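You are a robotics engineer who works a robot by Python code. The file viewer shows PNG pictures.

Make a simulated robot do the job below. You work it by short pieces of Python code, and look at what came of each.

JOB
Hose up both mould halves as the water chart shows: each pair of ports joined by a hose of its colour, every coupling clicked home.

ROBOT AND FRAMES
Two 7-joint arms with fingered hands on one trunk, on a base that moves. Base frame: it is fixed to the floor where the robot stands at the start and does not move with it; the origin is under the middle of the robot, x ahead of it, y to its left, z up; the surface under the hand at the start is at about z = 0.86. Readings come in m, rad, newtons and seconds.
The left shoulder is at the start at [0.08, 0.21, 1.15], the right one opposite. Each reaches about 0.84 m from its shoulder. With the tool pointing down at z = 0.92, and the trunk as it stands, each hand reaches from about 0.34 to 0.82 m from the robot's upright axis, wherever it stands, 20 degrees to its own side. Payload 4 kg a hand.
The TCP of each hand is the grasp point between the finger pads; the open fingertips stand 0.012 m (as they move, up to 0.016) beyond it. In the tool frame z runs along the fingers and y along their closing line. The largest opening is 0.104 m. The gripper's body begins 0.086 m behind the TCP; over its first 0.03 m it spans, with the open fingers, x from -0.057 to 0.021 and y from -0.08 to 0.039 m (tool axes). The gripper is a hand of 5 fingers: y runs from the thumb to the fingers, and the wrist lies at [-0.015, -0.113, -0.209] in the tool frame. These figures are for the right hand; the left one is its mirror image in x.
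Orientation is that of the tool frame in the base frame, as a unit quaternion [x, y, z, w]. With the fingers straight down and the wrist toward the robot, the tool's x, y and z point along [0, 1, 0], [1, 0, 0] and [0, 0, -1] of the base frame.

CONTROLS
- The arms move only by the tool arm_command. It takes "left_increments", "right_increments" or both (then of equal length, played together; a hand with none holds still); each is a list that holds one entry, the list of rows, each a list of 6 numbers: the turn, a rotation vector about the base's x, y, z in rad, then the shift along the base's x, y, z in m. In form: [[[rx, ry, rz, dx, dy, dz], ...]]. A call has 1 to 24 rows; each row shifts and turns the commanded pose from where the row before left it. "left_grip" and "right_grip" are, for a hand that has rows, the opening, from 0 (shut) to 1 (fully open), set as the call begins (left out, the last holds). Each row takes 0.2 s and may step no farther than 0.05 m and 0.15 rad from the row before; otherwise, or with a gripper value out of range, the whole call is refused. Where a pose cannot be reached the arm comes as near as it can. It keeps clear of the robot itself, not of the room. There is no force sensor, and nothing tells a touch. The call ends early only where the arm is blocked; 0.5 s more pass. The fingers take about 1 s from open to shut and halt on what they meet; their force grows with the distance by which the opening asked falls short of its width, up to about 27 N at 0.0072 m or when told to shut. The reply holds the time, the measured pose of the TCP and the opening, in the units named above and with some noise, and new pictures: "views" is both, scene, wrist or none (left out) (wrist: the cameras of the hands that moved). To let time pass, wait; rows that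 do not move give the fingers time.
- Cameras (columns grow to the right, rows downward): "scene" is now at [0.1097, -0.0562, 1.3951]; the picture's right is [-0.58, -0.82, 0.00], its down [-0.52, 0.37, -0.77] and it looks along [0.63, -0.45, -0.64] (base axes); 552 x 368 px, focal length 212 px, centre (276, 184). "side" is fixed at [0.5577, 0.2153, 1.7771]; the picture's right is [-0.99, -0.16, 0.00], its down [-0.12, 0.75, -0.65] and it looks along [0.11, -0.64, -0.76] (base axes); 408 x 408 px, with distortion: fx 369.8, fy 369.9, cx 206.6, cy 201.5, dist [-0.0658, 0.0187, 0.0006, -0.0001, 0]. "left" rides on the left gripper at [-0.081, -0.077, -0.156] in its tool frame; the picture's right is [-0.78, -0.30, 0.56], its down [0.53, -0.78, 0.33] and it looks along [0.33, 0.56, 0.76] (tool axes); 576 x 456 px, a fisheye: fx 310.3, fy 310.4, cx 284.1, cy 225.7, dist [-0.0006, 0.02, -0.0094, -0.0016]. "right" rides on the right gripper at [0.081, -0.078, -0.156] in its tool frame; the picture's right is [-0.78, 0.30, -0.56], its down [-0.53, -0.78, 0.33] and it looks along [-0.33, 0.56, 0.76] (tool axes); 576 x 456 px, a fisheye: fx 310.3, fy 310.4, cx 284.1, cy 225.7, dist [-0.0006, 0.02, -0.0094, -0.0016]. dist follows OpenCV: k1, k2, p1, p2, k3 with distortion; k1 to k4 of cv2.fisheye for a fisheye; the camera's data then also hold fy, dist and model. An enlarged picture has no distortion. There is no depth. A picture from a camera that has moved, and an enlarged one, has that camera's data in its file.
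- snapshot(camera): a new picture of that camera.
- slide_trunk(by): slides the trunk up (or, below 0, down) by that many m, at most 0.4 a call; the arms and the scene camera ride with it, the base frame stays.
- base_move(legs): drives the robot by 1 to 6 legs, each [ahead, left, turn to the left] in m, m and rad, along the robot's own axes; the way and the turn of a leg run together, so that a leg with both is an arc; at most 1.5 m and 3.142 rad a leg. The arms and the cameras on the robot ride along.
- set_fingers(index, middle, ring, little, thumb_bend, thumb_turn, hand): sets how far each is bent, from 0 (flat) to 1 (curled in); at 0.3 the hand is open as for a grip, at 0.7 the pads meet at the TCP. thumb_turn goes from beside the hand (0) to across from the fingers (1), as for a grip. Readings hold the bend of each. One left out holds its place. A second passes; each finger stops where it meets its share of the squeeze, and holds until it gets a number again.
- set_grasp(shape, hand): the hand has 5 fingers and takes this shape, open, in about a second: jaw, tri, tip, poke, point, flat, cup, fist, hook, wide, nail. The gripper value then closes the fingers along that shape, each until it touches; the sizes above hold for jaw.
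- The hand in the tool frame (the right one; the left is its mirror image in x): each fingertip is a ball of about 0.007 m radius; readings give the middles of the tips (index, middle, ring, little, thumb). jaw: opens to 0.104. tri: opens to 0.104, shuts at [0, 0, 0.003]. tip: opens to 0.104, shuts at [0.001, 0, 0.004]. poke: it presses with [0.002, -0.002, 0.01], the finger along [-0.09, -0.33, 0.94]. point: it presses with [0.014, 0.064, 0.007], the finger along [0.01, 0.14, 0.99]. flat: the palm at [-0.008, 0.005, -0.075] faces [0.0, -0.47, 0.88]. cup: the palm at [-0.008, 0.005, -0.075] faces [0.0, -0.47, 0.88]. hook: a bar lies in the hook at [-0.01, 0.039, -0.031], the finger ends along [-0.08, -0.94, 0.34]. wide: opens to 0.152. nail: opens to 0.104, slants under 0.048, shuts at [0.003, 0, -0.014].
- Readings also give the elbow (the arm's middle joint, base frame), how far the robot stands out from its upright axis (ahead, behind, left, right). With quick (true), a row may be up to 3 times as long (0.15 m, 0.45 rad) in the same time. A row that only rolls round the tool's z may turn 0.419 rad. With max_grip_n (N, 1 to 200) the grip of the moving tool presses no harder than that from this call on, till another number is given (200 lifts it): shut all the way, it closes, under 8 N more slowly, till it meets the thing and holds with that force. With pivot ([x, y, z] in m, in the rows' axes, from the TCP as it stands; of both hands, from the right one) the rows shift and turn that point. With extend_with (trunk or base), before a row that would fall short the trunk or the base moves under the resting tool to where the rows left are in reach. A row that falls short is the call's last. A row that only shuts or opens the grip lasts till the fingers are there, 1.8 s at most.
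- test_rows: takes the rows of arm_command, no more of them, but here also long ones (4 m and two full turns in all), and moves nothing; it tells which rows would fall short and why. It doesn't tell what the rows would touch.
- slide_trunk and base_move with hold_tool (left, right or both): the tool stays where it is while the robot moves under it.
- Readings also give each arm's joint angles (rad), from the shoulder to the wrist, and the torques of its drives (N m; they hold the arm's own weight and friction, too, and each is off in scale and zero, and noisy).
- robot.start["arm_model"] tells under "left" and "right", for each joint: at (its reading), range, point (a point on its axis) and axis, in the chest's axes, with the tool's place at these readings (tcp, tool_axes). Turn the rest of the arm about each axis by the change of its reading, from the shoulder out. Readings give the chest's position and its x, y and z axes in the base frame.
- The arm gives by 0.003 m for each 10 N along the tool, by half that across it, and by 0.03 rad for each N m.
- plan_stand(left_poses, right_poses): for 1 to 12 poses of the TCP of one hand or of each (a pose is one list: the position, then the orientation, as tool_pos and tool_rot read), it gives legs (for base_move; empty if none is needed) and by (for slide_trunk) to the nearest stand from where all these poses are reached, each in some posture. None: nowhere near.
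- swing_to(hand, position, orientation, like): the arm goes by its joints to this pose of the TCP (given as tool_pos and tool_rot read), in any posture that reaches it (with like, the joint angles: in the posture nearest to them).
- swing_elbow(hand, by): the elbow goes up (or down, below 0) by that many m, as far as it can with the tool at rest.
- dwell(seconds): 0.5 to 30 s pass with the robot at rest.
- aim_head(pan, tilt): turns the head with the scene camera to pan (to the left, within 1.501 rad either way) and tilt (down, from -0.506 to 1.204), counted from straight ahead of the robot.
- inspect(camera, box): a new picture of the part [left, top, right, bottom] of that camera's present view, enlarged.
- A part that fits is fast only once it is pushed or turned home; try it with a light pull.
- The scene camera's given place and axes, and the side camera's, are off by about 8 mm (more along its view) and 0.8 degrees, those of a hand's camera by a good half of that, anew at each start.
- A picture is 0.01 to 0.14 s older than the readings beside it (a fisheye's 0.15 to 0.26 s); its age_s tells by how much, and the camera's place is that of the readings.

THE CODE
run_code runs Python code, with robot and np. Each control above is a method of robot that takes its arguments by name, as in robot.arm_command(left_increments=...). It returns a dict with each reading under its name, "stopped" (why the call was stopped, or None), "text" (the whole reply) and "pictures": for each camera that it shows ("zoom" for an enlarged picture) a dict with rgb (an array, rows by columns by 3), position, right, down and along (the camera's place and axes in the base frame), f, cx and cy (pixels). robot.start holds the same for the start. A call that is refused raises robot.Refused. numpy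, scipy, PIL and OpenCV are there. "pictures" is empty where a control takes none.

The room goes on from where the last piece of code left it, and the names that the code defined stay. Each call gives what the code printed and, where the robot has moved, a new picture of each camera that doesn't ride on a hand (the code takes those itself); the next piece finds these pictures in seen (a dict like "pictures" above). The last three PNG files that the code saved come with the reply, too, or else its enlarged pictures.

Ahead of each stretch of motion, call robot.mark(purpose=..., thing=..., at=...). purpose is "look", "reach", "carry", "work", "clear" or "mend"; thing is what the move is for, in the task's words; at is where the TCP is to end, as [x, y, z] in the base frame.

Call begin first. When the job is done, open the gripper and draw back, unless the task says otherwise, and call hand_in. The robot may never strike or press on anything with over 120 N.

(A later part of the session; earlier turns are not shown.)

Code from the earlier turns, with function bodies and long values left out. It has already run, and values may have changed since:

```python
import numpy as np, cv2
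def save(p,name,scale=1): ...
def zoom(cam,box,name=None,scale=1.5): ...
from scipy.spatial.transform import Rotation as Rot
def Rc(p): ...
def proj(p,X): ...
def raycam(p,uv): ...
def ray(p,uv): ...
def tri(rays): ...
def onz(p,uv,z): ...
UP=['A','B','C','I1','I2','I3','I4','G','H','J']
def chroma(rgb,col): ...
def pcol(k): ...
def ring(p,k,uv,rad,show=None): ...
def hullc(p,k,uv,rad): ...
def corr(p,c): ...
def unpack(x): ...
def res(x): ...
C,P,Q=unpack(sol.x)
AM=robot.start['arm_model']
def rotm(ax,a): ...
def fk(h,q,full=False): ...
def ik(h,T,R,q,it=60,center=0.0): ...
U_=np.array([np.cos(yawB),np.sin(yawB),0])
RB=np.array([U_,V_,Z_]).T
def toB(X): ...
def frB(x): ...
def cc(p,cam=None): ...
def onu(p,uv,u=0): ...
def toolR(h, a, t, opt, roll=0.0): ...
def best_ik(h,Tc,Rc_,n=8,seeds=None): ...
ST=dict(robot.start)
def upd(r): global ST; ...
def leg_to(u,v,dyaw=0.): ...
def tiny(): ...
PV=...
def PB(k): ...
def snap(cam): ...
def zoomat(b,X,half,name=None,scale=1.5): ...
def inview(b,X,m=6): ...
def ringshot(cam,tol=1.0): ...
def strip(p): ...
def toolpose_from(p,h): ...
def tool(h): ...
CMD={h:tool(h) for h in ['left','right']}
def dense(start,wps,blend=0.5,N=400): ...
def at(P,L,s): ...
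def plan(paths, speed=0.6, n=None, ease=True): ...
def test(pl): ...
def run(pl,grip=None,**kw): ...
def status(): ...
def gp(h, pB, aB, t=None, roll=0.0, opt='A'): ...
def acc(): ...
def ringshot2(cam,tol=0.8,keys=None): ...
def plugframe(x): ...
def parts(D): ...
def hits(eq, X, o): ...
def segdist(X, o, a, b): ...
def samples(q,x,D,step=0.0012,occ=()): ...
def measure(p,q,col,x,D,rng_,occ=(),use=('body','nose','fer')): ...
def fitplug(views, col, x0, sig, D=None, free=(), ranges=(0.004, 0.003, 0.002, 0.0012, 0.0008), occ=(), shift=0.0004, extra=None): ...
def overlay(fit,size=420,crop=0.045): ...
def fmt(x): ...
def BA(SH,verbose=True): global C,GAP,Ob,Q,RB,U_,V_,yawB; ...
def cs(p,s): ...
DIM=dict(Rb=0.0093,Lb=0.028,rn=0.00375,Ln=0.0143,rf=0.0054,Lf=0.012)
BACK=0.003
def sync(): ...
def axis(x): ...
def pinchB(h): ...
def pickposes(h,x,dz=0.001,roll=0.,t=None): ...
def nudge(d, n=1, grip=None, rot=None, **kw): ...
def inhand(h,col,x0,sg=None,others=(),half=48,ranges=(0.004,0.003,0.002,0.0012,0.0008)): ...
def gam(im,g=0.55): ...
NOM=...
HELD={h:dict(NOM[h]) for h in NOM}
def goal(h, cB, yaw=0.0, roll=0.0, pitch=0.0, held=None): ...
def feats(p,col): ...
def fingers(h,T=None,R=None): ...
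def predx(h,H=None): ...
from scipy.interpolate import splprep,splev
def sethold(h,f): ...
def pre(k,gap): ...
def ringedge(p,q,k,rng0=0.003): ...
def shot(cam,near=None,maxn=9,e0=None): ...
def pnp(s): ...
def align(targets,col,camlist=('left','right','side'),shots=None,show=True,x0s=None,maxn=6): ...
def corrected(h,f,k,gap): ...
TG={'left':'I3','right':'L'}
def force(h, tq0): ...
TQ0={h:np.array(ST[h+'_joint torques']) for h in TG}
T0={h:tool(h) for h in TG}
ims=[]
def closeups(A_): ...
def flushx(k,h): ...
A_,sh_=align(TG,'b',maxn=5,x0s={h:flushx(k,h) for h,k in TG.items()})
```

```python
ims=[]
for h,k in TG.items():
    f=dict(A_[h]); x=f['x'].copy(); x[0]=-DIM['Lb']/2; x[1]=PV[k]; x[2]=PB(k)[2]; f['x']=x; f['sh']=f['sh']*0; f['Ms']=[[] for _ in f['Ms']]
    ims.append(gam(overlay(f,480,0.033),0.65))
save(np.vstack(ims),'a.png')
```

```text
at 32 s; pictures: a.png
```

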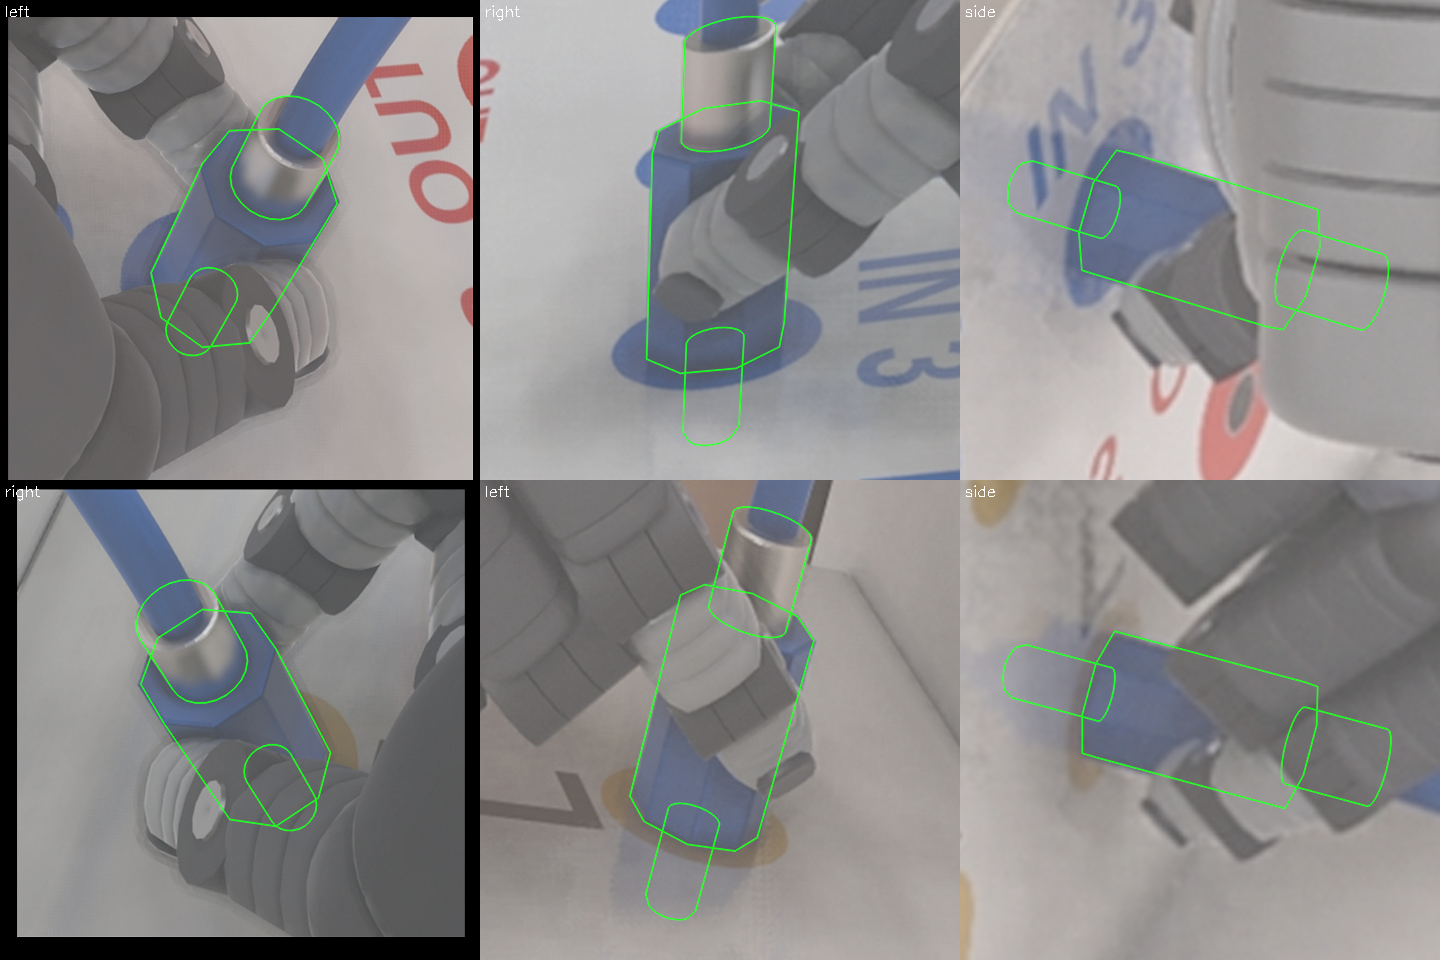

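```python
def handcaps(h,T,R,op=0.0):
    m=np.array([1 if h=='right' else -1,1,1]); o=op*0.0115
    ch=[[((0,0.012+o,0.004),.007),((0.002,0.019+o*.85,-0.011),.0075),((0.006,0.028+o*.5,-0.032),.0085),((0.012,0.018,-0.070),.010)],
        [((-0.0087,-0.0045,-0.05),.007),((-0.009,0.0,-0.035),.0075),((-0.009,0.024,-0.032),.0085),((-0.007,0.02,-0.072),.010)],
        [((-0.025,-0.007,-0.057),.007),((-0.026,-0.001,-0.042),.0075),((-0.026,0.022,-0.038),.0085),((-0.026,0.017,-0.077),.010)],
        [((-0.036,-0.008,-0.064),.007),((-0.04,0,-0.049),.0075),((-0.043,0.02,-0.047),.0085),((-0.046,0.014,-0.084),.010)],
        [((0,-0.015-o*.85,0.003),.0085),((0.003,-0.024-o*.6,-0.018),.009),((0.005,-0.035-o*.25,-0.047),.010),((0.005,-0.038,-0.07),.014),((0.005,-0.038,-0.1),.014)],
        [((0.008,0.012,-0.078),.014),((0.003,-0.05,-0.125),.018)],[((-0.017,0.012,-0.082),.014),((-0.015,-0.05,-0.125),.018)],[((-0.043,0.008,-0.088),.014),((-0.035,-0.05,-0.125),.018)],
        [((-0.015,-0.066,-0.146),.032),((-0.015,-0.113,-0.209),.048)],
        [((0.015,-0.082,-0.166),.007),((0.075,-0.087,-0.169),.007),((0.086,-0.087,-0.168),.022)]]
    names=['index','middle','ring','little','thumb','palm','palm','palm','wrist','camera']; P=[];Rr=[];Nm=[]
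    for nm,c in zip(names,ch):
        for (a,ra),(b,rb) in zip(c[:-1],c[1:]):
            n=max(2,int(np.linalg.norm(np.array(a)-b)/0.005)+1)
            for f in np.linspace(0,1,n): P.append((np.array(a)*(1-f)+np.array(b)*f)*m); Rr.append(ra*(1-f)+rb*f); Nm.append(nm)
    return toB(T+np.array(P)@R.T),np.array(Rr),np.array(Nm)
from scipy.optimize import minimize
ZT=0.8608
def rod(pa,da,pb,db,L,lg=0.17,n=26,init=None):
    # elastic rod clamped at pa, pb (leaving along da, db); lg = gravity-bending length
    l=L/n; s=np.linspace(0,1,n+1)[:,None]; k=L*0.95
    X=init if init is not None else (2*s**3-3*s**2+1)*pa+(s**3-2*s**2+s)*k*1.6*da+(-2*s**3+3*s**2)*pb+(s**3-s**2)*(-k*1.6*db)
    def E(z):
        Y=np.vstack([pa-da*l/2,pa+da*l/2,z.reshape(-1,3),pb+db*l/2,pb-db*l/2]); d=np.diff(Y,axis=0); ln=np.linalg.norm(d,axis=1); c=np.diff(d,axis=0); pen=np.maximum(ZT+0.0033-Y[:,2],0)
        e=0.5*(c**2).sum()/l**3+Y[:,2].sum()*l/lg**3+2e7*((ln-l)**2).sum()+1e6*(pen**2).sum()
        g=np.zeros_like(Y); g[:-2]+=c/l**3; g[1:-1]-=2*c/l**3; g[2:]+=c/l**3; g[:,2]+=l/lg**3-2e6*pen; t=4e7*((ln-l)/ln)[:,None]*d; g[1:]+=t; g[:-1]-=t
        return e,g[2:-2].ravel()
    Xm=(X[1:]+X[:-1])/2
    so=minimize(E,Xm[1:-1].ravel(),jac=True,method='L-BFGS-B',options=dict(maxiter=4000,maxfun=8000,ftol=1e-13))
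    Y=np.vstack([pa,pa+da*l/2,so.x.reshape(-1,3),pb+db*l/2,pb]); tck,_=splprep(Y.T,s=0); return np.array(splev(np.linspace(0,1,110),tck)).T
HL={'b':0.50,'r':0.50,'k':0.31}
a1=axis([0,0,0,np.radians(6.6),np.radians(2.4)]); a2=axis([0,0,0,np.radians(-7.5),np.radians(2.8)])
meas=np.array([[-0.2395,-0.2816,1.0226],[-0.2748,-0.2699,1.0127],[-0.3118,-0.2513,1.0006],[-0.3405,-0.2258,0.9927],[-0.3621,-0.1898,0.9877],[-0.3702,-0.1568,0.9879]])
for lg in (0.12,0.14,0.16,0.2):
    Y=rod(np.array([-0.1792,-0.0092,1.0677])-a1*0.026,-a1,np.array([-0.1784,-0.2934,1.0293])-a2*0.026,-a2,0.50,lg)
    print(lg,Y[np.argmin(Y[:,0])],[round(np.linalg.norm(Y-m,axis=1).min(),3) for m in meas])
def drawmodel(p,q,pts=None,rad=None,col=(0,255,0),im=None):
    im=p['rgb'].copy() if im is None else im; X=frB(pts); uv=proj(q,X); d=(X-q['position'])@q['along']
    for a,r,dd in zip(uv,rad if rad is not None else np.zeros(len(uv)),d): cv2.circle(im,(int(a[0]),int(a[1])),max(1,int(r*q['f']/dd)),col,1)
    return im
p=zoomat(snap('side'),frB([-0.1,-0.28,0.97]),55); P_,R_,N_=handcaps('right',*tool('right')); save(drawmodel(p,cc(p),P_[::2],R_[::2]),'a.png',2)
p=zoomat(snap('left'),frB([-0.07,-0.29,0.97]),90); save(drawmodel(p,cc(p),P_[::2],R_[::2]),'b.png',1.4)
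```

```text
0.12 [-0.3393 -0.141   0.9378] [np.float64(0.003), np.float64(0.012), np.float64(0.027), np.float64(0.043), np.float64(0.056), np.float64(0.06)]
0.14 [-0.3581 -0.1435  0.962 ] [np.float64(0.002), np.float64(0.006), np.float64(0.013), np.float64(0.022), np.float64(0.028), np.float64(0.03)]
0.16 [-0.369  -0.1457  0.982 ] [np.float64(0.002), np.float64(0.004), np.float64(0.003), np.float64(0.006), np.float64(0.007), np.float64(0.007)]
0.2 [-0.3779 -0.1442  1.0081] [np.float64(0.003), np.float64(0.008), np.float64(0.012), np.float64(0.014), np.float64(0.018), np.float64(0.02)]
at 32 s; pictures: a.png, b.png
```

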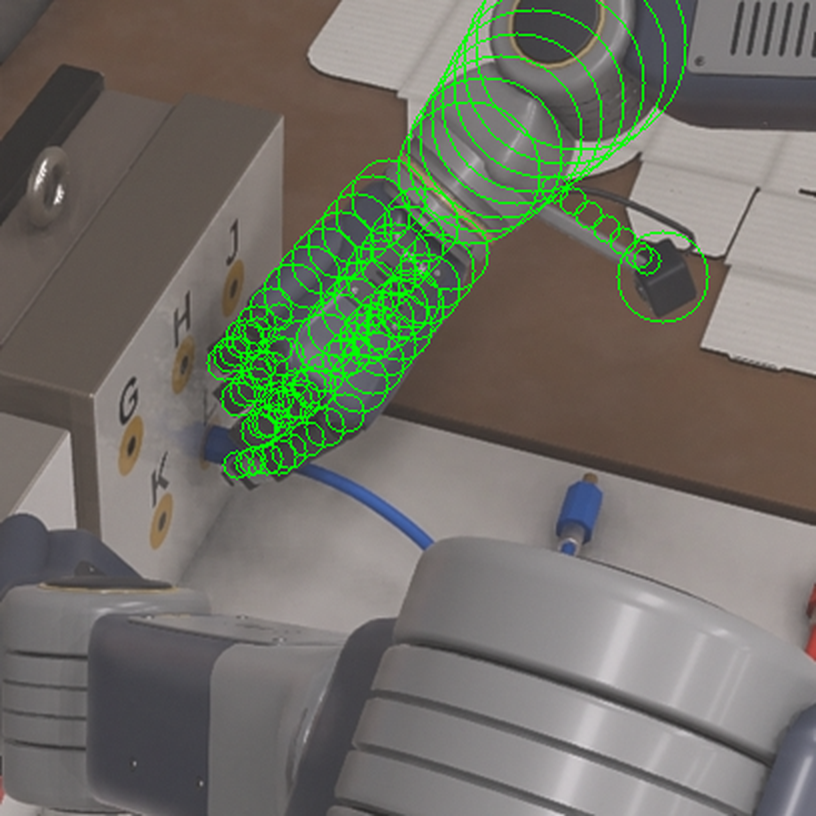

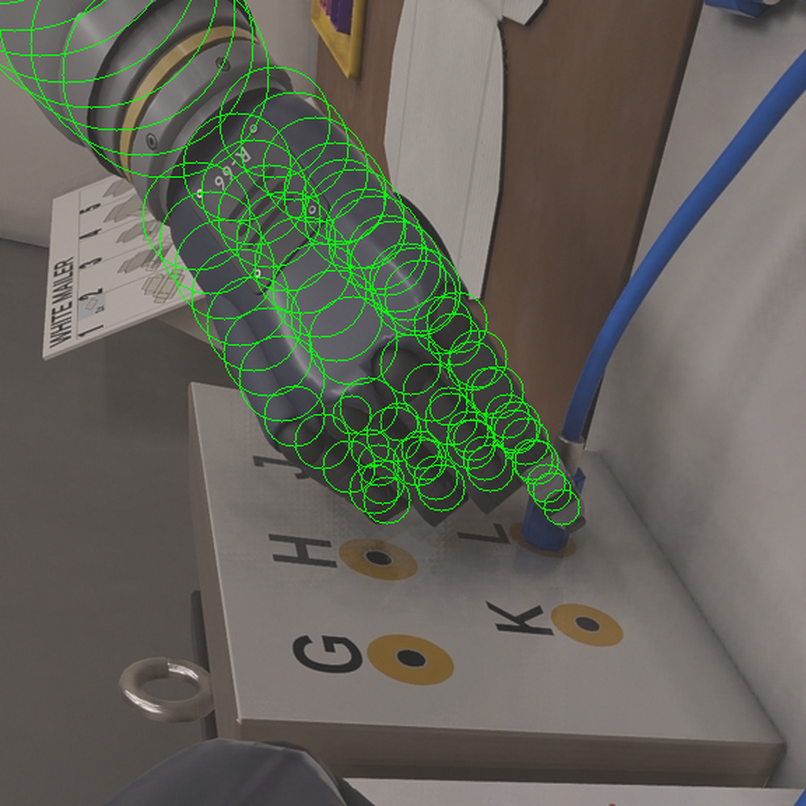

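```python
CON={'I3L':('I3','L','b'),'O3K':('O3','K','r'),'HM':('H','M','k'),'O4J':('O4','J','r'),'I4G':('I4','G','b'),'I1E':('E','I1','b'),'O2F':('F','O2','r'),'AD':('A','D','k'),'O1B':('B','O1','r'),'I2C':('C','I2','b')}
mU=np.array([-1.,0,0]); LOOP={n:rod(PB(a)+mU*.04,mU,PB(b)+mU*.04,mU,HL[c],0.167) for n,(a,b,c) in CON.items()}
for n,Y in LOOP.items(): print(n,'tip',Y[np.argmin(Y[:,0])].round(3),'v range',Y[:,1].min().round(3),Y[:,1].max().round(3))
DONE=['I3L']
def obstacles(done):
    P=[];Rr=[];Nm=[]
    for n in done:
        P+=list(LOOP[n]); Rr+=[0.0033]*len(LOOP[n]); Nm+=['hose '+n]*len(LOOP[n])
        for k in CON[n][:2]:
            for s,r in [(0.004,.0093),(0.009,.0093),(0.014,.0093),(0.019,.0093),(0.023,.0093),(0.031,.0055),(0.036,.0055)]: P.append(PB(k)+mU*s); Rr.append(r); Nm.append('plug '+k)
    return np.array(P),np.array(Rr),np.array(Nm)
def clearance(h,pose,done,op=0.,top=2):
    P,Rr,Nm=handcaps(h,*pose,op); out={}
    if done:
        Po,Ro,No=obstacles(done); D=np.linalg.norm(P[:,None]-Po[None],axis=2)-Rr[:,None]-Ro[None]
        for n in set(No): d=D[:,No==n].min(1); i=d.argmin(); out[str(n)]=(round(d[i]*1000),str(Nm[i]))
    m=(np.abs(P[:,1])<0.385+Rr)&(P[:,2]-Rr<1.045)
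    if m.any(): d=np.where(m,-P[:,0]-Rr,9); out['face']=(round(d.min()*1000),str(Nm[d.argmin()]))
    d=np.where(np.isin(Nm,['index','thumb']),9,P[:,2]-Rr-ZT); out['table']=(round(d.min()*1000),str(Nm[d.argmin()]))
    return sorted(((v[0],k,v[1]) for k,v in out.items()))[:top]
order=['I3L','O3K','HM','O4J','I4G','I1E','O2F','AD','O1B','I2C']
for i,n in enumerate(order[1:],1):
    for h,k in zip(['left','right'],CON[n][:2]):
        best=[(r_,clearance(h,goal(h,pre(k,-0.0143),roll=r_,held=NOM[h]),order[:i],0.5,3)) for r_ in (-35,-20,0,20,35)]
        best=[(r_,[c for c in cl if c[1]!='face'][:1]) for r_,cl in best]
        print(n,h,k,best if best[2][1][0][0]<10 else best[2])
tiny()
```

```text
I3L tip [-0.206 -0.143  0.901] v range -0.287 -0.015
O3K tip [-0.234 -0.134  0.864] v range -0.229 -0.043
HM tip [-0.164 -0.299  0.942] v range -0.348 -0.256
O4J tip [-0.222 -0.223  0.894] v range -0.317 -0.105
I4G tip [-0.236 -0.134  0.915] v range -0.21 -0.062
I1E tip [-0.233  0.164  0.891] v range 0.097 0.258
O2F tip [-0.234  0.104  0.864] v range 0.013 0.199
AD tip [-0.17   0.334  0.944] v range 0.315 0.351
O1B tip [-0.222  0.193  0.894] v range 0.075 0.287
I2C tip [-0.229  0.134  0.921] v range 0.043 0.229
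O3K left O3 [(-35, [(12, 'hose I3L', 'thumb')]), (-20, [(-4, 'hose I3L', 'thumb')]), (0, [(-8, 'hose I3L', 'thumb')]), (20, [(-15, 'hose I3L', 'palm')]), (35, [(-14, 'plug I3', 'little')])]
O3K right K (0, [(20, 'plug L', 'thumb')])
HM left H (0, [(54, 'plug K', 'thumb')])
HM right M (0, [(20, 'plug L', 'index')])
O4J left O4 (0, [(20, 'plug O3', 'thumb')])
O4J right J (0, [(20, 'plug H', 'index')])
I4G left I4 (0, [(20, 'plug I3', 'thumb')])
I4G right G (0, [(20, 'plug H', 'thumb')])
I1E left E (0, [(79, 'table', 'middle')])
I1E right I1 (0, [(76, 'plug I3', 'thumb')])
O2F left F (0, [(20, 'plug E', 'thumb')])
O2F right O2 [(-35, [(7, 'plug I1', 'little')]), (-20, [(-2, 'hose I3L', 'thumb')]), (0, [(-12, 'hose I3L', 'thumb')]), (20, [(-17, 'hose I3L', 'palm')]), (35, [(-17, 'hose I4G', 'palm')])]
AD left A (0, [(84, 'plug E', 'index')])
AD right D (0, [(20, 'plug E', 'thumb')])
O1B left B (0, [(20, 'plug A', 'thumb')])
O1B right O1 [(-35, [(-13, 'hose I1E', 'palm')]), (-20, [(-12, 'hose I1E', 'palm')]), (0, [(-8, 'plug I1', 'little')]), (20, [(0, 'hose I3L', 'wrist')]), (35, [(-29, 'hose I4G', 'wrist')])]
I2C left C (0, [(20, 'plug B', 'thumb')])
I2C right I2 (0, [(20, 'plug I1', 'index')])
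at 32 s; pictures: t.png
```

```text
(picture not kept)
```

```python
for v in (-0.199,-0.16,-0.13,-0.1,-0.07):
    print('r2R',v,[clearance('right',gp('right',[-0.224,v+0.003,0.8705+dz],[0,-1,0]),DONE,1,1) for dz in (0,0.015,0.03)])
print('r1R',[clearance('right',gp('right',[-0.195,-0.28,0.8705+dz],[0,-1,0]),DONE,1,1) for dz in (0,0.015,0.03)])
print('b3R',[clearance('right',gp('right',[-0.165,-0.355,0.8705+dz],[0,-1,0]),DONE,1,1) for dz in (0,0.015,0.03)])
for r_ in (20,24,28): print(r_,clearance('right',goal('right',pre('O1',-0.0143),roll=r_,held=NOM['right']),order[:8],0.5,5))
for r_ in (-25,-30,-35): print(r_,clearance('left',goal('left',pre('E',-0.0143),roll=r_,held=NOM['left']),['I3L','O2F','AD','O1B'],0.5,4))
def topdown(cam='scene',box=None,u=(-0.46,0.0),v=(-0.44,0.5),ppm=1300,z=0.866,name='a.png'):
    b=snap(cam); W=int((v[1]-v[0])*ppm); H=int((u[1]-u[0])*ppm)
    vv,uu=np.meshgrid(v[1]-(np.arange(W)+.5)/ppm,u[1]-(np.arange(H)+.5)/ppm); X=frB(np.c_[uu.ravel(),vv.ravel(),np.full(uu.size,z)])
    uv=proj(cc(b),X); out=np.zeros((H,W,3),np.uint8); lo=np.maximum(uv.min(0),0); hi=np.minimum(uv.max(0),b['rgb'].shape[1::-1]); mid=(lo[0]+hi[0])/2
    for x0,x1 in ((lo[0],mid+3),(mid-3,hi[0])):
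        p=zoom(cam,[x0,lo[1],x1,hi[1]]); p['cam']=cam; m=(proj(cc(p),X)-0.5).astype(np.float32).reshape(H,W,2); h_,w_=p['rgb'].shape[:2]
        ok=(m[...,0]>0)&(m[...,0]<w_-1)&(m[...,1]>0)&(m[...,1]<h_-1); out[ok]=cv2.remap(p['rgb'],m[...,0],m[...,1],cv2.INTER_CUBIC)[ok]
    for t in np.arange(-0.6,0.7,0.1):
        x=int((v[1]-t)*ppm); y=int((u[1]-t)*ppm)
        if 0<=x<W: cv2.line(out,(x,0),(x,8),(255,255,0),1); cv2.line(out,(x,H-8),(x,H),(255,255,0),1); cv2.putText(out,'%.1f'%t,(x-14,H-11),0,0.45,(255,255,0),1)
        if 0<=y<H: cv2.line(out,(0,y),(8,y),(255,255,0),1); cv2.putText(out,'%.1f'%t,(10,y+4),0,0.45,(255,255,0),1)
    if name: save(out,name)
    return out
topdown();
```

```text
r2R -0.199 [[(-3, 'hose I3L', 'middle')], [(-8, 'hose I3L', 'index')], [(-2, 'hose I3L', 'index')]]
r2R -0.16 [[(-12, 'hose I3L', 'index')], [(-1, 'hose I3L', 'index')], [(-5, 'hose I3L', 'index')]]
r2R -0.13 [[(-9, 'hose I3L', 'middle')], [(-9, 'hose I3L', 'index')], [(-3, 'hose I3L', 'index')]]
r2R -0.1 [[(-5, 'hose I3L', 'ring')], [(-2, 'hose I3L', 'middle')], [(-3, 'hose I3L', 'index')]]
r2R -0.07 [[(10, 'hose I3L', 'little')], [(11, 'hose I3L', 'ring')], [(14, 'hose I3L', 'middle')]]
r1R [[(-7, 'hose I3L', 'index')], [(2, 'hose I3L', 'index')], [(13, 'hose I3L', 'index')]]
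b3R [[(27, 'hose I3L', 'index')], [(34, 'hose I3L', 'index')], [(43, 'hose I3L', 'index')]]
20 [(0, 'hose I3L', 'wrist'), (8, 'face', 'little'), (9, 'hose I4G', 'wrist'), (12, 'hose O2F', 'thumb'), (12, 'plug I1', 'ring')]
24 [(-7, 'hose I3L', 'palm'), (-1, 'hose I4G', 'wrist'), (8, 'face', 'little'), (9, 'hose O2F', 'thumb'), (10, 'plug O2', 'thumb')]
28 [(-13, 'hose I3L', 'palm'), (-11, 'hose I4G', 'wrist'), (6, 'hose O2F', 'thumb'), (8, 'face', 'little'), (8, 'plug O2', 'thumb')]
-25 [(2, 'hose O1B', 'thumb'), (8, 'face', 'little'), (10, 'plug F', 'index'), (11, 'hose O2F', 'index')]
-30 [(8, 'face', 'little'), (8, 'hose O1B', 'thumb'), (9, 'hose O2F', 'index'), (9, 'plug F', 'index')]
-35 [(8, 'face', 'little'), (8, 'hose O2F', 'index'), (8, 'plug F', 'index'), (13, 'hose O1B', 'thumb')]
at 32 s; pictures: a.png
```

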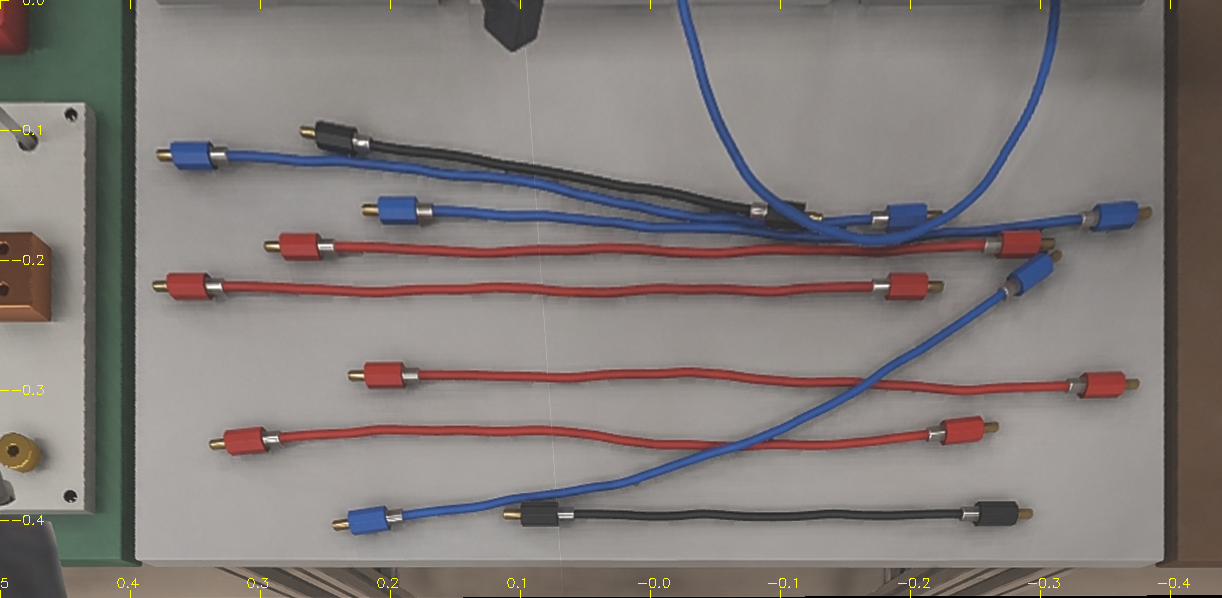

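```python
def pathcheck(pl,done,op=0.,verbose=True):
    out={}
    for h,(rows,ps) in pl.items():
        w=[]; prev=CMD[h]
        for i,p in enumerate(ps):
            for f in (0.5,1):
                pp=(prev[0]+f*(p[0]-prev[0]),Rot.from_rotvec(f*Rot.from_matrix(p[1]@prev[1].T).as_rotvec()).as_matrix()@prev[1])
                w+=[c+(i,) for c in clearance(h,pp,done,op,4)]
            prev=p
        best={}
        for c in sorted(w): best.setdefault(c[1],c)
        out[h]=sorted(best.values())[:4]
        if verbose: print(h,len(ps),'rows',out[h])
    if len(pl)==2:
        d=[]
        for a,b in zip(pl['left'][1],pl['right'][1]):
            P1,R1,_=handcaps('left',*a); P2,R2,_=handcaps('right',*b); d.append((np.linalg.norm(P1[:,None]-P2[None],axis=2)-R1[:,None]-R2[None]).min())
        if verbose: print('hands apart',round(min(d)*1000))
    return out
def prefix(pl,pre_rows):
    # put fixed small rows (bench shifts) ahead of a plan made from the pose after them
    return {h:([np.r_[0,0,0,RB@np.array(d)].tolist() for d in pre_rows[h]]+pl[h][0],[None]*len(pre_rows[h])+pl[h][1]) for h in pl}
def release_plan(paths,unload=0.004,speed=0.6):
    global CMD
    old=dict(CMD); hs=list(paths)
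    for h in hs: CMD[h]=(old[h][0]+U_*unload,old[h][1])
    mid=dict(CMD); pl=plan(paths,speed=speed); CMD.update(old)
    return {h:([np.r_[0,0,0,U_*unload].tolist(),[0.]*6]+pl[h][0],[mid[h],mid[h]]+pl[h][1]) for h in hs}
def back(h,d): T,R=CMD[h]; return T+RB@np.array(d),R
def hov(h,x,dz=0.045,du=0.,dyaw=0.):
    y=x[3]+np.radians(dyaw); a=np.array([np.cos(y),np.sin(y),0]); return gp(h,x[:3]-a*BACK+[du,0,dz],a)
def X6(u,v,yaw,z=0.8694): return np.array([u,v,z,np.radians(yaw),0,0])
xL=X6(*toB(Q['r2L'])[:2],90); xR=X6(*toB(Q['r2R'])[:2],-90); print(xL,xR)
for h in CMD: CMD[h]=(tool(h)[0]-U_*0.003,tool(h)[1])
pl=release_plan({'left':[back('left',[-0.022,0,0.04]),goal('left',[-0.15,0.13,1.04],40,held=NOM['left']),hov('left',xL,0.10,0,-10),hov('left',xL,0.04)],
                 'right':[back('right',[-0.02,0,0.05]),goal('right',[-0.16,-0.27,1.01],-40,held=NOM['right']),hov('right',xR,0.11,-0.015,10),hov('right',xR,0.05,-0.016)]})
pathcheck(pl,DONE,1); r=test(pl); print(r['text'][:300])
if 'every row' in r['text']:
    robot.mark(purpose='reach',thing='both couplings of a red hose',at=frB(xR[:3]).tolist())
    run(pl,grip={'left':0.31,'right':0.31}); status(); acc()
    save(np.hstack([snap('left')['rgb'],snap('right')['rgb']]),'b.png',1.2)
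```

```text
[-0.2239  0.3525  0.8694  1.5708  0.      0.    ] [-0.2233 -0.1963  0.8694 -1.5708  0.      0.    ]
left 25 rows [(6, 'face', 'little', 0), (7, 'plug I3', 'thumb', 0), (20, 'hose I3L', 'index', 0), (73, 'table', 'middle', 24)]
right 25 rows [(6, 'face', 'little', 0), (6, 'plug L', 'index', 0), (19, 'hose I3L', 'index', 0), (80, 'table', 'middle', 0)]
hands apart 147
left hand would fall short: row 7, 8, 9, 10, 11, 12, 13 (row 7: joint 5, 7 at its end (1 is at the shoulder); short by 0.008 m and 0.035 rad; another posture of the arm reaches the last pose; with extend_with the robot looks for a place from which the rows are in reach)
left fingertips at the last p
at 32 s; pictures: scene, side
```

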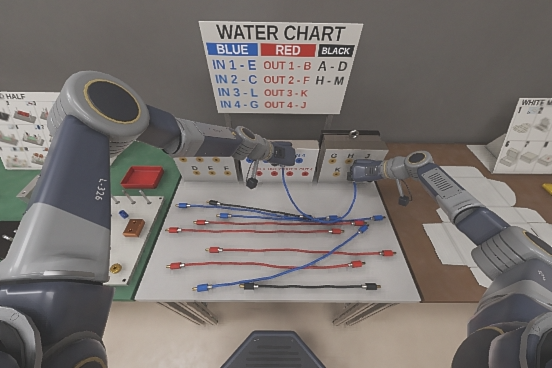

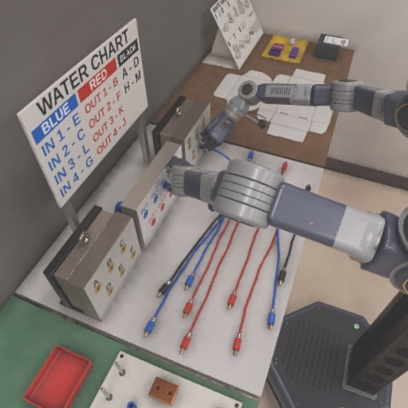

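```python
def tochest(pose):
    Ch=np.array(ST['chest axes']).T; U1,_,V1=np.linalg.svd(Ch); Ch=U1@V1; return Ch.T@(pose[0]-np.array(ST['chest position'])),Ch.T@pose[1]
def elbowB(h,q):
    Ch=np.array(ST['chest axes']).T; return toB(np.array(ST['chest position'])+Ch@fk(h,q,True)[2][3])
def selfmotion(h,pose,q,steps=30,ds=0.12):
    Tc,Rc_=tochest(pose); q,e,mg=ik(h,Tc,Rc_,q); out={0:q}; lim=AM[h]['lim']
    for sg in (1,-1):
        qq=q.copy(); prev=None
        for i in range(1,steps):
            t,r,ps,ws=fk(h,qq,True); J=np.vstack([np.cross(ws,t-ps).T,0.3*ws.T]); n=np.linalg.svd(J)[2][-1]
            if prev is None: n*=sg*np.sign(n[2]+1e-9)
            elif n@prev<0: n=-n
            prev=n; q2=qq+ds*n
            if (q2<lim[:,0]).any() or (q2>lim[:,1]).any(): break
            qq,e,mg=ik(h,Tc,Rc_,q2); out[sg*i]=qq
    return [out[k] for k in sorted(out)]
for h in ['left','right']:
    print(h,ST[h+'_joint angles'])
    for q in selfmotion(h,CMD[h],ST[h+'_joint angles'],40)[::4]: print('  ',q.round(2),elbowB(h,q).round(2))
print('left at pick')
o=best_ik('left',*tochest(hov('left',xL,0.0)),n=10)
for m,q in o[:6]: print('  ',q.round(2),elbowB('left',q).round(2),round(m,2))
tiny()
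```

```text
left [0.086, 1.761, -2.477, 1.058, 0.358, 0.246, 0.869]
   [ 0.05  1.78 -2.55  1.06  0.54  0.26  0.75] [-0.31  0.25  1.36]
   [ 0.11  1.74 -2.42  1.06  0.17  0.24  1.01] [-0.31  0.26  1.35]
   [ 0.16  1.7  -2.3   1.06 -0.2   0.24  1.28] [-0.31  0.28  1.33]
   [ 0.2   1.64 -2.18  1.06 -0.58  0.27  1.54] [-0.31  0.29  1.31]
   [ 0.25  1.56 -2.02  1.06 -0.95  0.33  1.76] [-0.31  0.31  1.28]
   [ 0.29  1.44 -1.8   1.06 -1.31  0.45  1.91] [-0.32  0.32  1.24]
   [ 0.3   1.27 -1.52  1.06 -1.62  0.61  1.94] [-0.33  0.32  1.19]
   [ 0.27  1.1  -1.21  1.06 -1.88  0.78  1.89] [-0.35  0.31  1.14]
   [ 0.17  0.96 -0.87  1.06 -2.11  0.94  1.8 ] [-0.37  0.27  1.1 ]
   [ 0.02  0.86 -0.51  1.06 -2.32  1.06  1.69] [-0.39  0.23  1.07]
   [-0.17  0.81 -0.14  1.06 -2.51  1.16  1.57] [-0.4   0.19  1.06]
right [0.806, 1.15, -1.449, 0.756, 2.079, -0.956, -2.251]
   [ 0.77  1.36 -2.    0.74  2.79 -0.82 -2.48] [-0.4  -0.42  1.23]
   [ 0.8   1.26 -1.73  0.74  2.43 -0.88 -2.36] [-0.42 -0.42  1.19]
   [ 0.8   1.15 -1.44  0.74  2.08 -0.97 -2.27] [-0.43 -0.41  1.15]
   [ 0.77  1.04 -1.13  0.74  1.76 -1.07 -2.22] [-0.43 -0.39  1.12]
   [ 0.69  0.94 -0.79  0.74  1.47 -1.19 -2.21] [-0.43 -0.36  1.09]
   [ 0.58  0.88 -0.44  0.74  1.19 -1.29 -2.24] [-0.42 -0.33  1.07]
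   [ 0.44  0.85 -0.08  0.74  0.93 -1.39 -2.3 ] [-0.41 -0.29  1.07]
   [ 0.3   0.86  0.29  0.74  0.67 -1.46 -2.37] [-0.4  -0.26  1.07]
   [ 0.18  0.91  0.64  0.74  0.4  -1.52 -2.46] [-0.38 -0.23  1.08]
   [ 0.08  0.99  0.99  0.74  0.11 -1.55 -2.57] [-0.36 -0.2   1.11]
   [ 0.03  1.1   1.32  0.74 -0.19 -1.54 -2.69] [-0.34 -0.19  1.14]
   [ 0.02  1.22  1.64  0.74 -0.5  -1.5  -2.81] [-0.32 -0.19  1.18]
left at pick
   [ 1.06 -0.06 -1.    1.74 -0.65 -0.99 -0.17] [-0.63  0.2   0.98] 0.8
   [ 1.16 -0.07 -1.08  1.74 -0.65 -0.99 -0.18] [-0.63  0.2   0.98] 0.71
   [ 1.3   0.71 -1.94  1.74 -0.26 -1.35  0.58] [-0.57  0.42  1.06] 0.57
   [ 1.32  0.68 -1.93  1.74 -0.28 -1.34  0.55] [-0.57  0.41  1.05] 0.55
   [-1.14  0.91  2.04  1.74 -0.52 -0.43 -1.3 ] [-0.52 -0.01  1.1 ] 0.53
   [-1.26  0.72  1.94  1.74  2.47  0.55  2.2 ] [-0.56  0.02  1.06] 0.39
at 32 s; pictures: t.png
```

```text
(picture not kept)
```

```python
def follow(h,q,poses,sub=3,Wt=None):
    lim=AM[h]['lim']; q=np.array(q,float); out=[]; Wt=np.ones(7) if Wt is None else Wt
    t,r=fk(h,q); prev=(t,r)
    for p in poses:
        Tc,Rc_=tochest(p)
        for f in np.arange(1,sub+1)/sub:
            T=prev[0]+f*(Tc-prev[0]); R=Rot.from_rotvec(f*Rot.from_matrix(Rc_@prev[1].T).as_rotvec()).as_matrix()@prev[1]
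            for it in range(4):
                t,r,ps,ws=fk(h,q,True); e=np.r_[T-t,0.3*Rot.from_matrix(R@r.T).as_rotvec()]; J=np.vstack([np.cross(ws,t-ps).T,0.3*ws.T]); w=Wt.copy()
                for k in range(2):
                    Jw=J*w; dq=w*(Jw.T@np.linalg.solve(Jw@Jw.T+1e-5*np.eye(6),e)); bad=(q+dq<lim[:,0])|(q+dq>lim[:,1])
                    if not bad.any(): break
                    w[bad]=0
                q=np.clip(q+dq,lim[:,0],lim[:,1])
        prev=(Tc,Rc_); t,r=fk(h,q); out.append((q.copy(),np.linalg.norm(np.r_[Tc-t,0.3*Rot.from_matrix(Rc_@r.T).as_rotvec()])))
    return out
def along(start,wps,n=30):
    P,L=dense(start,wps); return [at(P,L,s) for s in np.linspace(0,L[-1],n+1)[1:]]
N_=NOM
for h,q,w in [('left',[0.21,1.22,-1.94,1.01,0.48,-1.3,1.04],[([-0.0635,0.204,0.869],90),([-0.07,0.195,0.92],90),([-0.16,0.09,1.01],50),([-0.18,-0.01,1.07],5),([-0.04,-0.015,0.985],0)]),('right',[0.67,0.85,-1.39,1.13,-0.08,-1.13,0.49],[([-0.063,-0.342,0.869],-90),([-0.07,-0.335,0.92],-90),([-0.16,-0.33,1.0],-50),([-0.18,-0.29,1.03],-5),([-0.04,-0.287,0.915],0)])]:
    ps=[goal(h,c,y,held=N_[h]) for c,y in w]; o=follow(h,q,along(ps[0],ps[1:4])); o2=follow(h,o[-1][0],along(ps[3],ps[4:],10)); print(h,o[-1][0].round(2),o2[-1][0].round(2))
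for nm,mid in [('a',[goal('left',[-0.18,-0.01,1.07],5,held=N_['left']),goal('left',[-0.2,0.15,1.02],50,held=N_['left'])]),
               ('b',[goal('left',[-0.2,-0.02,1.07],0,held=N_['left']),goal('left',[-0.22,0.15,1.02],45,held=N_['left'])]),
               ('c',[goal('left',[-0.17,-0.04,1.08],15,held=N_['left']),goal('left',[-0.2,0.12,1.02],60,held=N_['left'])])]:
    pl=release_plan({'left':[back('left',[-0.022,0,0.04])]+mid+[hov('left',xL,0.10,0,-10),hov('left',xL,0.04)]})
    o=follow('left',ST['left_joint angles'],pl['left'][1]); print(nm,o[-1][0].round(2),round(o[-1][1],4),test(pl)['text'][:200])
tiny()
```

```text
left [ 0.47  1.79 -1.88  1.91  0.76 -0.6   0.28] [ 0.12  1.79 -2.45  1.23  1.12  0.07  0.08]
right [ 1.49  1.29 -1.63  1.76  1.85 -0.8  -1.69] [ 0.94  1.09 -1.48  0.95  2.   -0.87 -2.2 ]
a [ 0.63  1.66 -2.53  1.85  0.48 -1.27  1.6 ] 0.0 left hand would fall short: row 8, 9, 10, 11, 12, 13, 14, 15 (row 8: joint 5, 7 at its end (1 is at the shoulder); short by 0.016 m and 0.087 rad; another posture of the arm reaches the last pose; wit
b [ 0.68  1.62 -2.47  1.85  0.45 -1.3   1.54] 0.0 left hand would fall short: row 9, 10, 11, 12, 13, 14, 15 (row 9: joint 5, 7 at its end (1 is at the shoulder); short by 0.037 m and 0.175 rad; another posture of the arm reaches the last pose; with e
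c [ 0.59  1.68 -2.57  1.85  0.5  -1.25  1.64] 0.0 left hand would fall short: row 7, 8, 9, 10, 11, 12, 13, 14, 15 (row 7: joint 5, 7 at its end (1 is at the shoulder); short by 0.035 m and 0.175 rad; another posture of the arm reaches the last pose;
at 32 s; pictures: scene, side, t.png
```

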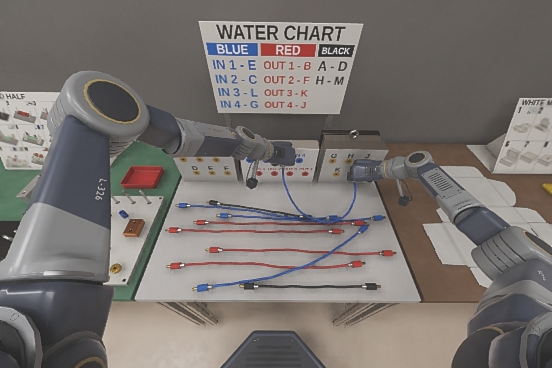

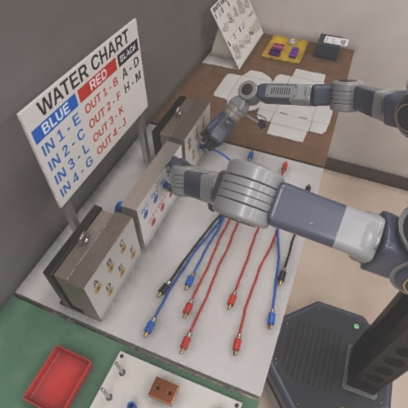

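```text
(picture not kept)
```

```python
def carry_wps(xs,ports,rolls,col,du0=0.,held=None,side=None,gap=0.010,zc=1.04,over=0.085):
    held=held or HELD; side=side or {}; L=HL[col]; W={h:[] for h in xs}
    c0=(xs['left'][:3]+xs['right'][:3])/2; d0=xs['left'][:3]-xs['right'][:3]; sep0=np.linalg.norm(d0[:2]); dirn=d0/sep0
    y0={h:np.degrees(xs[h][3]) for h in xs}; sg={'left':1,'right':-1}
    pe={h:pre(ports[h],gap) for h in xs}; c1=(pe['left']+pe['right'])/2; sep1=pe['left'][1]-pe['right'][1]
    for h in xs: W[h].append(goal(h,xs[h][:3]-sg[h]*dirn*0.003+[du0,0,0.05],y0[h],held=held[h]))
    for f,z,g in [(0.18,0.985,0.12),(0.6,zc,0.55)]:
        th=f*np.pi/2; sep=min(sep0-0.01,L*np.sin(th)/th+0.052*np.cos(th)-0.012)
        if f>0.5: sep=min(sep,(sep+sep1)/2+0.07)
        u=(c0[0]+du0)*(1-g)+(-0.13)*g; v=c0[1]*(1-g)+c1[1]*g; dd=dirn*(1-g)+np.array([0,1,0])*g; dd[2]=0; dd/=np.linalg.norm(dd)
        for h in xs: W[h].append(goal(h,np.array([u,v,z])+sg[h]*dd*sep/2,y0[h]*(1-f),rolls[h]*g*0.6,held=held[h]))
    for h in xs:
        sv=side.get(h,0.); lo=ports[h] not in UP
        W[h].append(goal(h,pe[h]+[-0.04,sv+sg[h]*max(0,0.16-sep1)*0.2,over+0.02 if lo else 0.045],y0[h]*0.05,rolls[h],held=held[h]))
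        W[h].append(goal(h,pe[h]+[-0.012,sv*0.8,0.035 if lo else 0.012],0,rolls[h],held=held[h]))
        W[h].append(goal(h,pe[h],0,rolls[h],held=held[h]))
    return W
def score(h,o):
    lim=AM[h]['lim']; Qs=np.array([q for q,e in o]); mg=np.minimum(Qs-lim[:,0],lim[:,1]-Qs).min(); j6=(-Qs[:,5]).min(); el=np.array([elbowB(h,q) for q in Qs]); err=max(e for q,e in o)
    inn=(el[:,1]*(1 if h=='left' else -1)-toB(ST['chest position'])[1]*(1 if h=='left' else -1)).min()
    return dict(s=min(mg,j6-0.1,(el[:,2].min()-0.97)*8,(inn-0.13)*6)-err*50,mg=round(mg,2),j6=round(j6,2),elz=round(el[:,2].min(),2),inn=round(inn,2),err=round(err,4),qend=Qs[-1].round(2))
def choose(h,start,wps,show=True):
    m=1 if h=='right' else -1
    seed=np.array([0.7,0.6,-1.3,1.5,-0.2,-1.2,0.4]); Tc,Rc_=tochest(start); q,e,mg=ik(h,Tc,Rc_,seed,it=100)
    res=[]
    for q in selfmotion(h,start,q,24,0.12)[::3]:
        o=follow(h,q,along(start,wps,24),sub=2); s=score(h,o); res.append((s['s'],q,s))
        if show: print('  ',q.round(2),elbowB(h,q).round(2),s)
    res.sort(key=lambda a:-a[0]); return res[0]
Wc=carry_wps({'left':xL,'right':xR},{'left':'O3','right':'K'},{'left':-33,'right':0},'r',du0=-0.025,held=NOM,side={'left':-0.012})
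bl_=choose('left',hov('left',xL,0.04),[hov('left',xL,0.0)]+Wc['left'])
o=follow('right',ST['right_joint angles'],along(CMD['right'],[back('right',[-0.02,0,0.05]),goal('right',[-0.16,-0.27,1.01],-40,held=NOM['right']),hov('right',xR,0.05,-0.016),hov('right',xR,0)]+Wc['right'],60)); print(score('right',o)); tiny()
```

```text
[ 0.63  1.65 -2.52  1.85  0.48 -1.27  1.59] [-0.37  0.41  1.32] {'s': np.float64(0.003791837806744162), 'mg': np.float64(0.0), 'j6': np.float64(0.59), 'elz': np.float64(1.29), 'inn': np.float64(0.15), 'err': np.float64(0.0), 'qend': array([-0.24,  1.56, -2.36,  0.82,  1.6 , -0.59, -0.67])}
   [ 0.79  1.52 -2.36  1.85  0.37 -1.36  1.4 ] [-0.4   0.44  1.28] {'s': np.float64(0.1569556895651953), 'mg': np.float64(0.16), 'j6': np.float64(0.66), 'elz': np.float64(1.25), 'inn': np.float64(0.17), 'err': np.float64(0.0), 'qend': array([-0.2 ,  1.51, -2.21,  0.82,  1.45, -0.66, -0.68])}
   [ 0.94  1.36 -2.22  1.85  0.24 -1.42  1.19] [-0.44  0.47  1.23] {'s': np.float64(0.29544146255316084), 'mg': np.float64(0.3), 'j6': np.float64(0.74), 'elz': np.float64(1.21), 'inn': np.float64(0.18), 'err': np.float64(0.0), 'qend': array([-0.16,  1.44, -2.02,  0.82,  1.28, -0.74, -0.71])}
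   [ 1.06  1.18 -2.09  1.85  0.11 -1.46  0.97] [-0.48  0.47  1.17] {'s': np.float64(0.3752942344786857), 'mg': np.float64(0.42), 'j6': np.float64(0.82), 'elz': np.float64(1.16), 'inn': np.float64(0.19), 'err': np.float64(0.0), 'qend': array([-0.13,  1.36, -1.84,  0.82,  1.12, -0.82, -0.75])}
   [ 1.17  0.98 -1.98  1.85 -0.04 -1.47  0.76] [-0.52  0.46  1.12] {'s': np.float64(0.40884499311543004), 'mg': np.float64(0.44), 'j6': np.float64(0.89), 'elz': np.float64(1.11), 'inn': np.float64(0.2), 'err': np.float64(0.0), 'qend': array([-0.11,  1.28, -1.66,  0.82,  0.97, -0.89, -0.8 ])}
   [ 1.27  0.78 -1.88  1.85 -0.18 -1.45  0.54] [-0.56  0.43  1.07] {'s': np.float64(0.41468286077612654), 'mg': np.float64(0.44), 'j6': np.float64(0.95), 'elz': np.float64(1.06), 'inn': np.float64(0.2), 'err': np.float64(0.0), 'qend': array([-0.11,  1.21, -1.49,  0.82,  0.84, -0.95, -0.86])}
   [ 1.36  0.57 -1.78  1.85 -0.31 -1.39  0.32] [-0.59  0.38  1.03] {'s': np.float64(0.3993956790095073), 'mg': np.float64(0.4), 'j6': np.float64(0.99), 'elz': np.float64(1.03), 'inn': np.float64(0.2), 'err': np.float64(0.0), 'qend': array([-0.12,  1.14, -1.34,  0.82,  0.72, -0.99, -0.92])}
   [ 1.44  0.35 -1.68  1.85 -0.43 -1.31  0.11] [-0.61  0.33  1.  ] {'s': np.float64(0.22712355064234938), 'mg': np.float64(0.26), 'j6': np.float64(1.02), 'elz': np.float64(1.0), 'inn': np.float64(0.19), 'err': np.float64(0.0), 'qend': array([-0.14,  1.09, -1.21,  0.82,  0.63, -1.02, -0.96])}
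   [ 1.49  0.13 -1.56  1.85 -0.54 -1.21 -0.09] [-0.62  0.26  0.98] {'s': np.float64(0.10509087437604556), 'mg': np.float64(0.11), 'j6': np.float64(1.04), 'elz': np.float64(0.98), 'inn': np.float64(0.19), 'err': np.float64(0.0), 'qend': array([-0.15,  1.07, -1.14,  0.82,  0.58, -1.04, -0.99])}
   [ 1.33  0.03 -1.33  1.85 -0.58 -1.16 -0.18] [-0.62  0.23  0.98] {'s': np.float64(0.08524813364991597), 'mg': np.float64(0.4), 'j6': np.float64(0.98), 'elz': np.float64(0.98), 'inn': np.float64(0.15), 'err': np.float64(0.0), 'qend': array([-0.16,  1.06, -1.12,  0.82,  0.56, -1.04, -1.  ])}
   [ 1.08  0.01 -1.07  1.85 -0.58 -1.15 -0.2 ] [-0.62  0.22  0.98] {'s': np.float64(0.08429885505260147), 'mg': np.float64(0.39), 'j6': np.float64(1.02), 'elz': np.float64(0.98), 'inn': np.float64(0.18), 'err': np.float64(0.0), 'qend': array([-0.17,  1.04, -1.05,  0.82,  0.51, -1.06, -1.02])}
   [ 0.83  0.01 -0.82  1.85 -0.59 -1.15 -0.2 ] [-0.62  0.22  0.98] {'s': np.float64(0.08011962872303419), 'mg': np.float64(0.37), 'j6': np.float64(1.03), 'elz': np.float64(0.98), 'inn': np.float64(0.18), 'err': np.float64(0.0), 'qend': array([-0.2 ,  1.  , -0.94,  0.82,  0.44, -1.08, -1.07])}
   [ 0.58  0.01 -0.56  1.85 -0.59 -1.14 -0.2 ] [-0.62  0.22  0.98] {'s': np.float64(0.07868115186084555), 'mg': np.float64(0.36), 'j6': np.float64(1.04), 'elz': np.float64(0.98), 'inn': np.float64(0.16), 'err': np.float64(0.0), 'qend': array([-0.24,  0.96, -0.79,  0.83,  0.34, -1.1 , -1.12])}
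   [ 0.32  0.01 -0.31  1.85 -0.59 -1.14 -0.21] [-0.62  0.22  0.98] {'s': np.float64(0.07770047755902988), 'mg': np.float64(0.36), 'j6': np.float64(1.04), 'elz': np.float64(0.98), 'inn': np.float64(0.15), 'err': np.float64(0.0), 'qend': array([-0.3 ,  0.92, -0.61,  0.83,  0.22, -1.12, -1.19])}
   [ 0.07  0.01 -0.05  1.85 -0.59 -1.14 -0.21] [-0.62  0.22  0.98] {'s': np.float64(-0.029642698187959567), 'mg': np.float64(0.36), 'j6': np.float64(1.05), 'elz': np.float64(0.98), 'inn': np.float64(0.13), 'err': np.float64(0.0), 'qend': array([-0.38,  0.88, -0.39,  0.83,  0.09, -1.13, -1.27])}
{'s': np.float64(0.19163501238727587), 'mg': np.float64(0.19), 'j6': np.float64(0.38), 'elz': np.float64(1.03), 'inn': np.float64(0.33), 'err': np.float64(0.0), 'qend': array([ 0.88,  1.05, -1.47,  1.06,  1.84, -0.78, -2.02])}
at 32 s; pictures: t.png
```

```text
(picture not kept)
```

```python
def frchest(t,r):
    Ch=np.array(ST['chest axes']).T; U1,_,V1=np.linalg.svd(Ch); Ch=U1@V1; return np.array(ST['chest position'])+Ch@t,Ch@r
def swingcheck(h,q0,q1,done):
    ps=[frchest(*fk(h,np.array(q0)*(1-f)+np.array(q1)*f)) for f in np.linspace(0,1,21)]
    best={}
    for c in sorted(c+(i,) for i,p in enumerate(ps) for c in clearance(h,p,done,1,4)): best.setdefault(c[1],c)
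    tc=np.array([toB(p[0]) for p in ps]); print('swing',h,sorted(best.values())[:3],'tcp',tc[::4].round(2).tolist())
def swing(h,pose,q):
    r=upd(robot.swing_to(hand=h,position=pose[0].tolist(),orientation=Rot.from_matrix(pose[1]).as_quat().tolist(),like=[float(a) for a in q])); CMD[h]=pose; return r
pl=release_plan({'left':[back('left',[-0.022,0,0.04]),back('left',[-0.04,0.005,0.06]),back('left',[-0.055,0.01,0.07]),back('left',[-0.06,0.012,0.072])],
                 'right':[back('right',[-0.02,0,0.05]),goal('right',[-0.16,-0.27,1.01],-40,held=NOM['right']),hov('right',xR,0.11,-0.015,10),hov('right',xR,0.05,-0.016)]})
pathcheck(pl,DONE,1); r=test(pl); print(r['text'][:200])
hvL=hov('left',xL,0.07); qL=ik('left',*tochest(hvL),[1.12,1.08,-2.03,1.85,0.03,-1.47,0.86])[0]
swingcheck('left',follow('left',ST['left_joint angles'],pl['left'][1])[-1][0],qL,DONE)
if 'every row' in r['text']:
    robot.mark(purpose='reach',thing='both couplings of a red hose',at=frB(xR[:3]).tolist())
    run(pl,grip={'left':0.31,'right':0.31}); status(); swingcheck('left',ST['left_joint angles'],qL,DONE)
    tiny()
```

```text
left 24 rows [(6, 'face', 'little', 0), (7, 'plug I3', 'thumb', 0), (20, 'hose I3L', 'index', 0), (151, 'table', 'middle', 0)]
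right 24 rows [(6, 'face', 'little', 0), (6, 'plug L', 'index', 0), (19, 'hose I3L', 'index', 0), (80, 'table', 'middle', 0)]
hands apart 127
every row is in reach
left fingertips at the last pose, as now bent (base frame): [[0.714, -0.496, 1.058], [0.689, -0.476, 1.113], [0.699, -0.475, 1.128], [0.704, -0.477, 1.14], [0.72, -0.472, 1.06]]

swing left [(42, 'hose I3L', 'index', 2), (49, 'plug I3', 'index', 2), (58, 'face', 'little', 6)] tcp [[-0.08, -0.0, 1.06], [-0.07, 0.08, 1.0], [-0.09, 0.15, 0.96], [-0.12, 0.22, 0.94], [-0.16, 0.29, 0.94], [-0.22, 0.35, 0.94]]
left tcp [-0.0828 -0.0037  1.0613] err mm [ 0.9 -0.7  0. ] rot err deg [-0.13  0.17 -0.11] w 0.0301 elbow [-0.34  0.35  1.35] q [ 0.4   1.78 -1.98  1.43 -1.28  0.33  2.24]
right tcp [-0.24   -0.1872  0.9243] err mm [-0.7  3.6  2. ] rot err deg [-0.19  0.22  0.27] w 0.0303 elbow [-0.47 -0.34  1.05] q [ 0.69  0.7  -1.72  1.81 -0.22 -1.84  0.71]
swing left [(42, 'face', 'index', 14), (70, 'hose I3L', 'index', 0), (77, 'plug I3', 'index', 0)] tcp [[-0.08, -0.0, 1.06], [-0.08, -0.0, 1.08], [-0.05, 0.06, 1.09], [-0.05, 0.17, 1.07], [-0.11, 0.28, 1.01], [-0.23, 0.35, 0.94]]
at 39 s; pictures: scene, side, t.png
```

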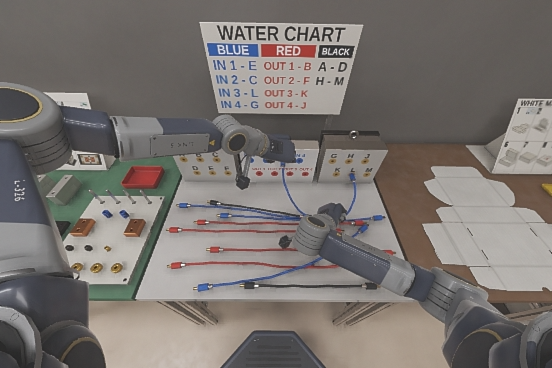

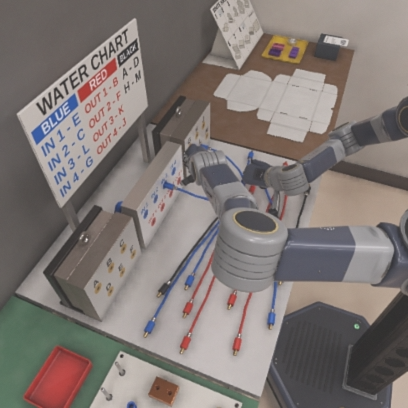

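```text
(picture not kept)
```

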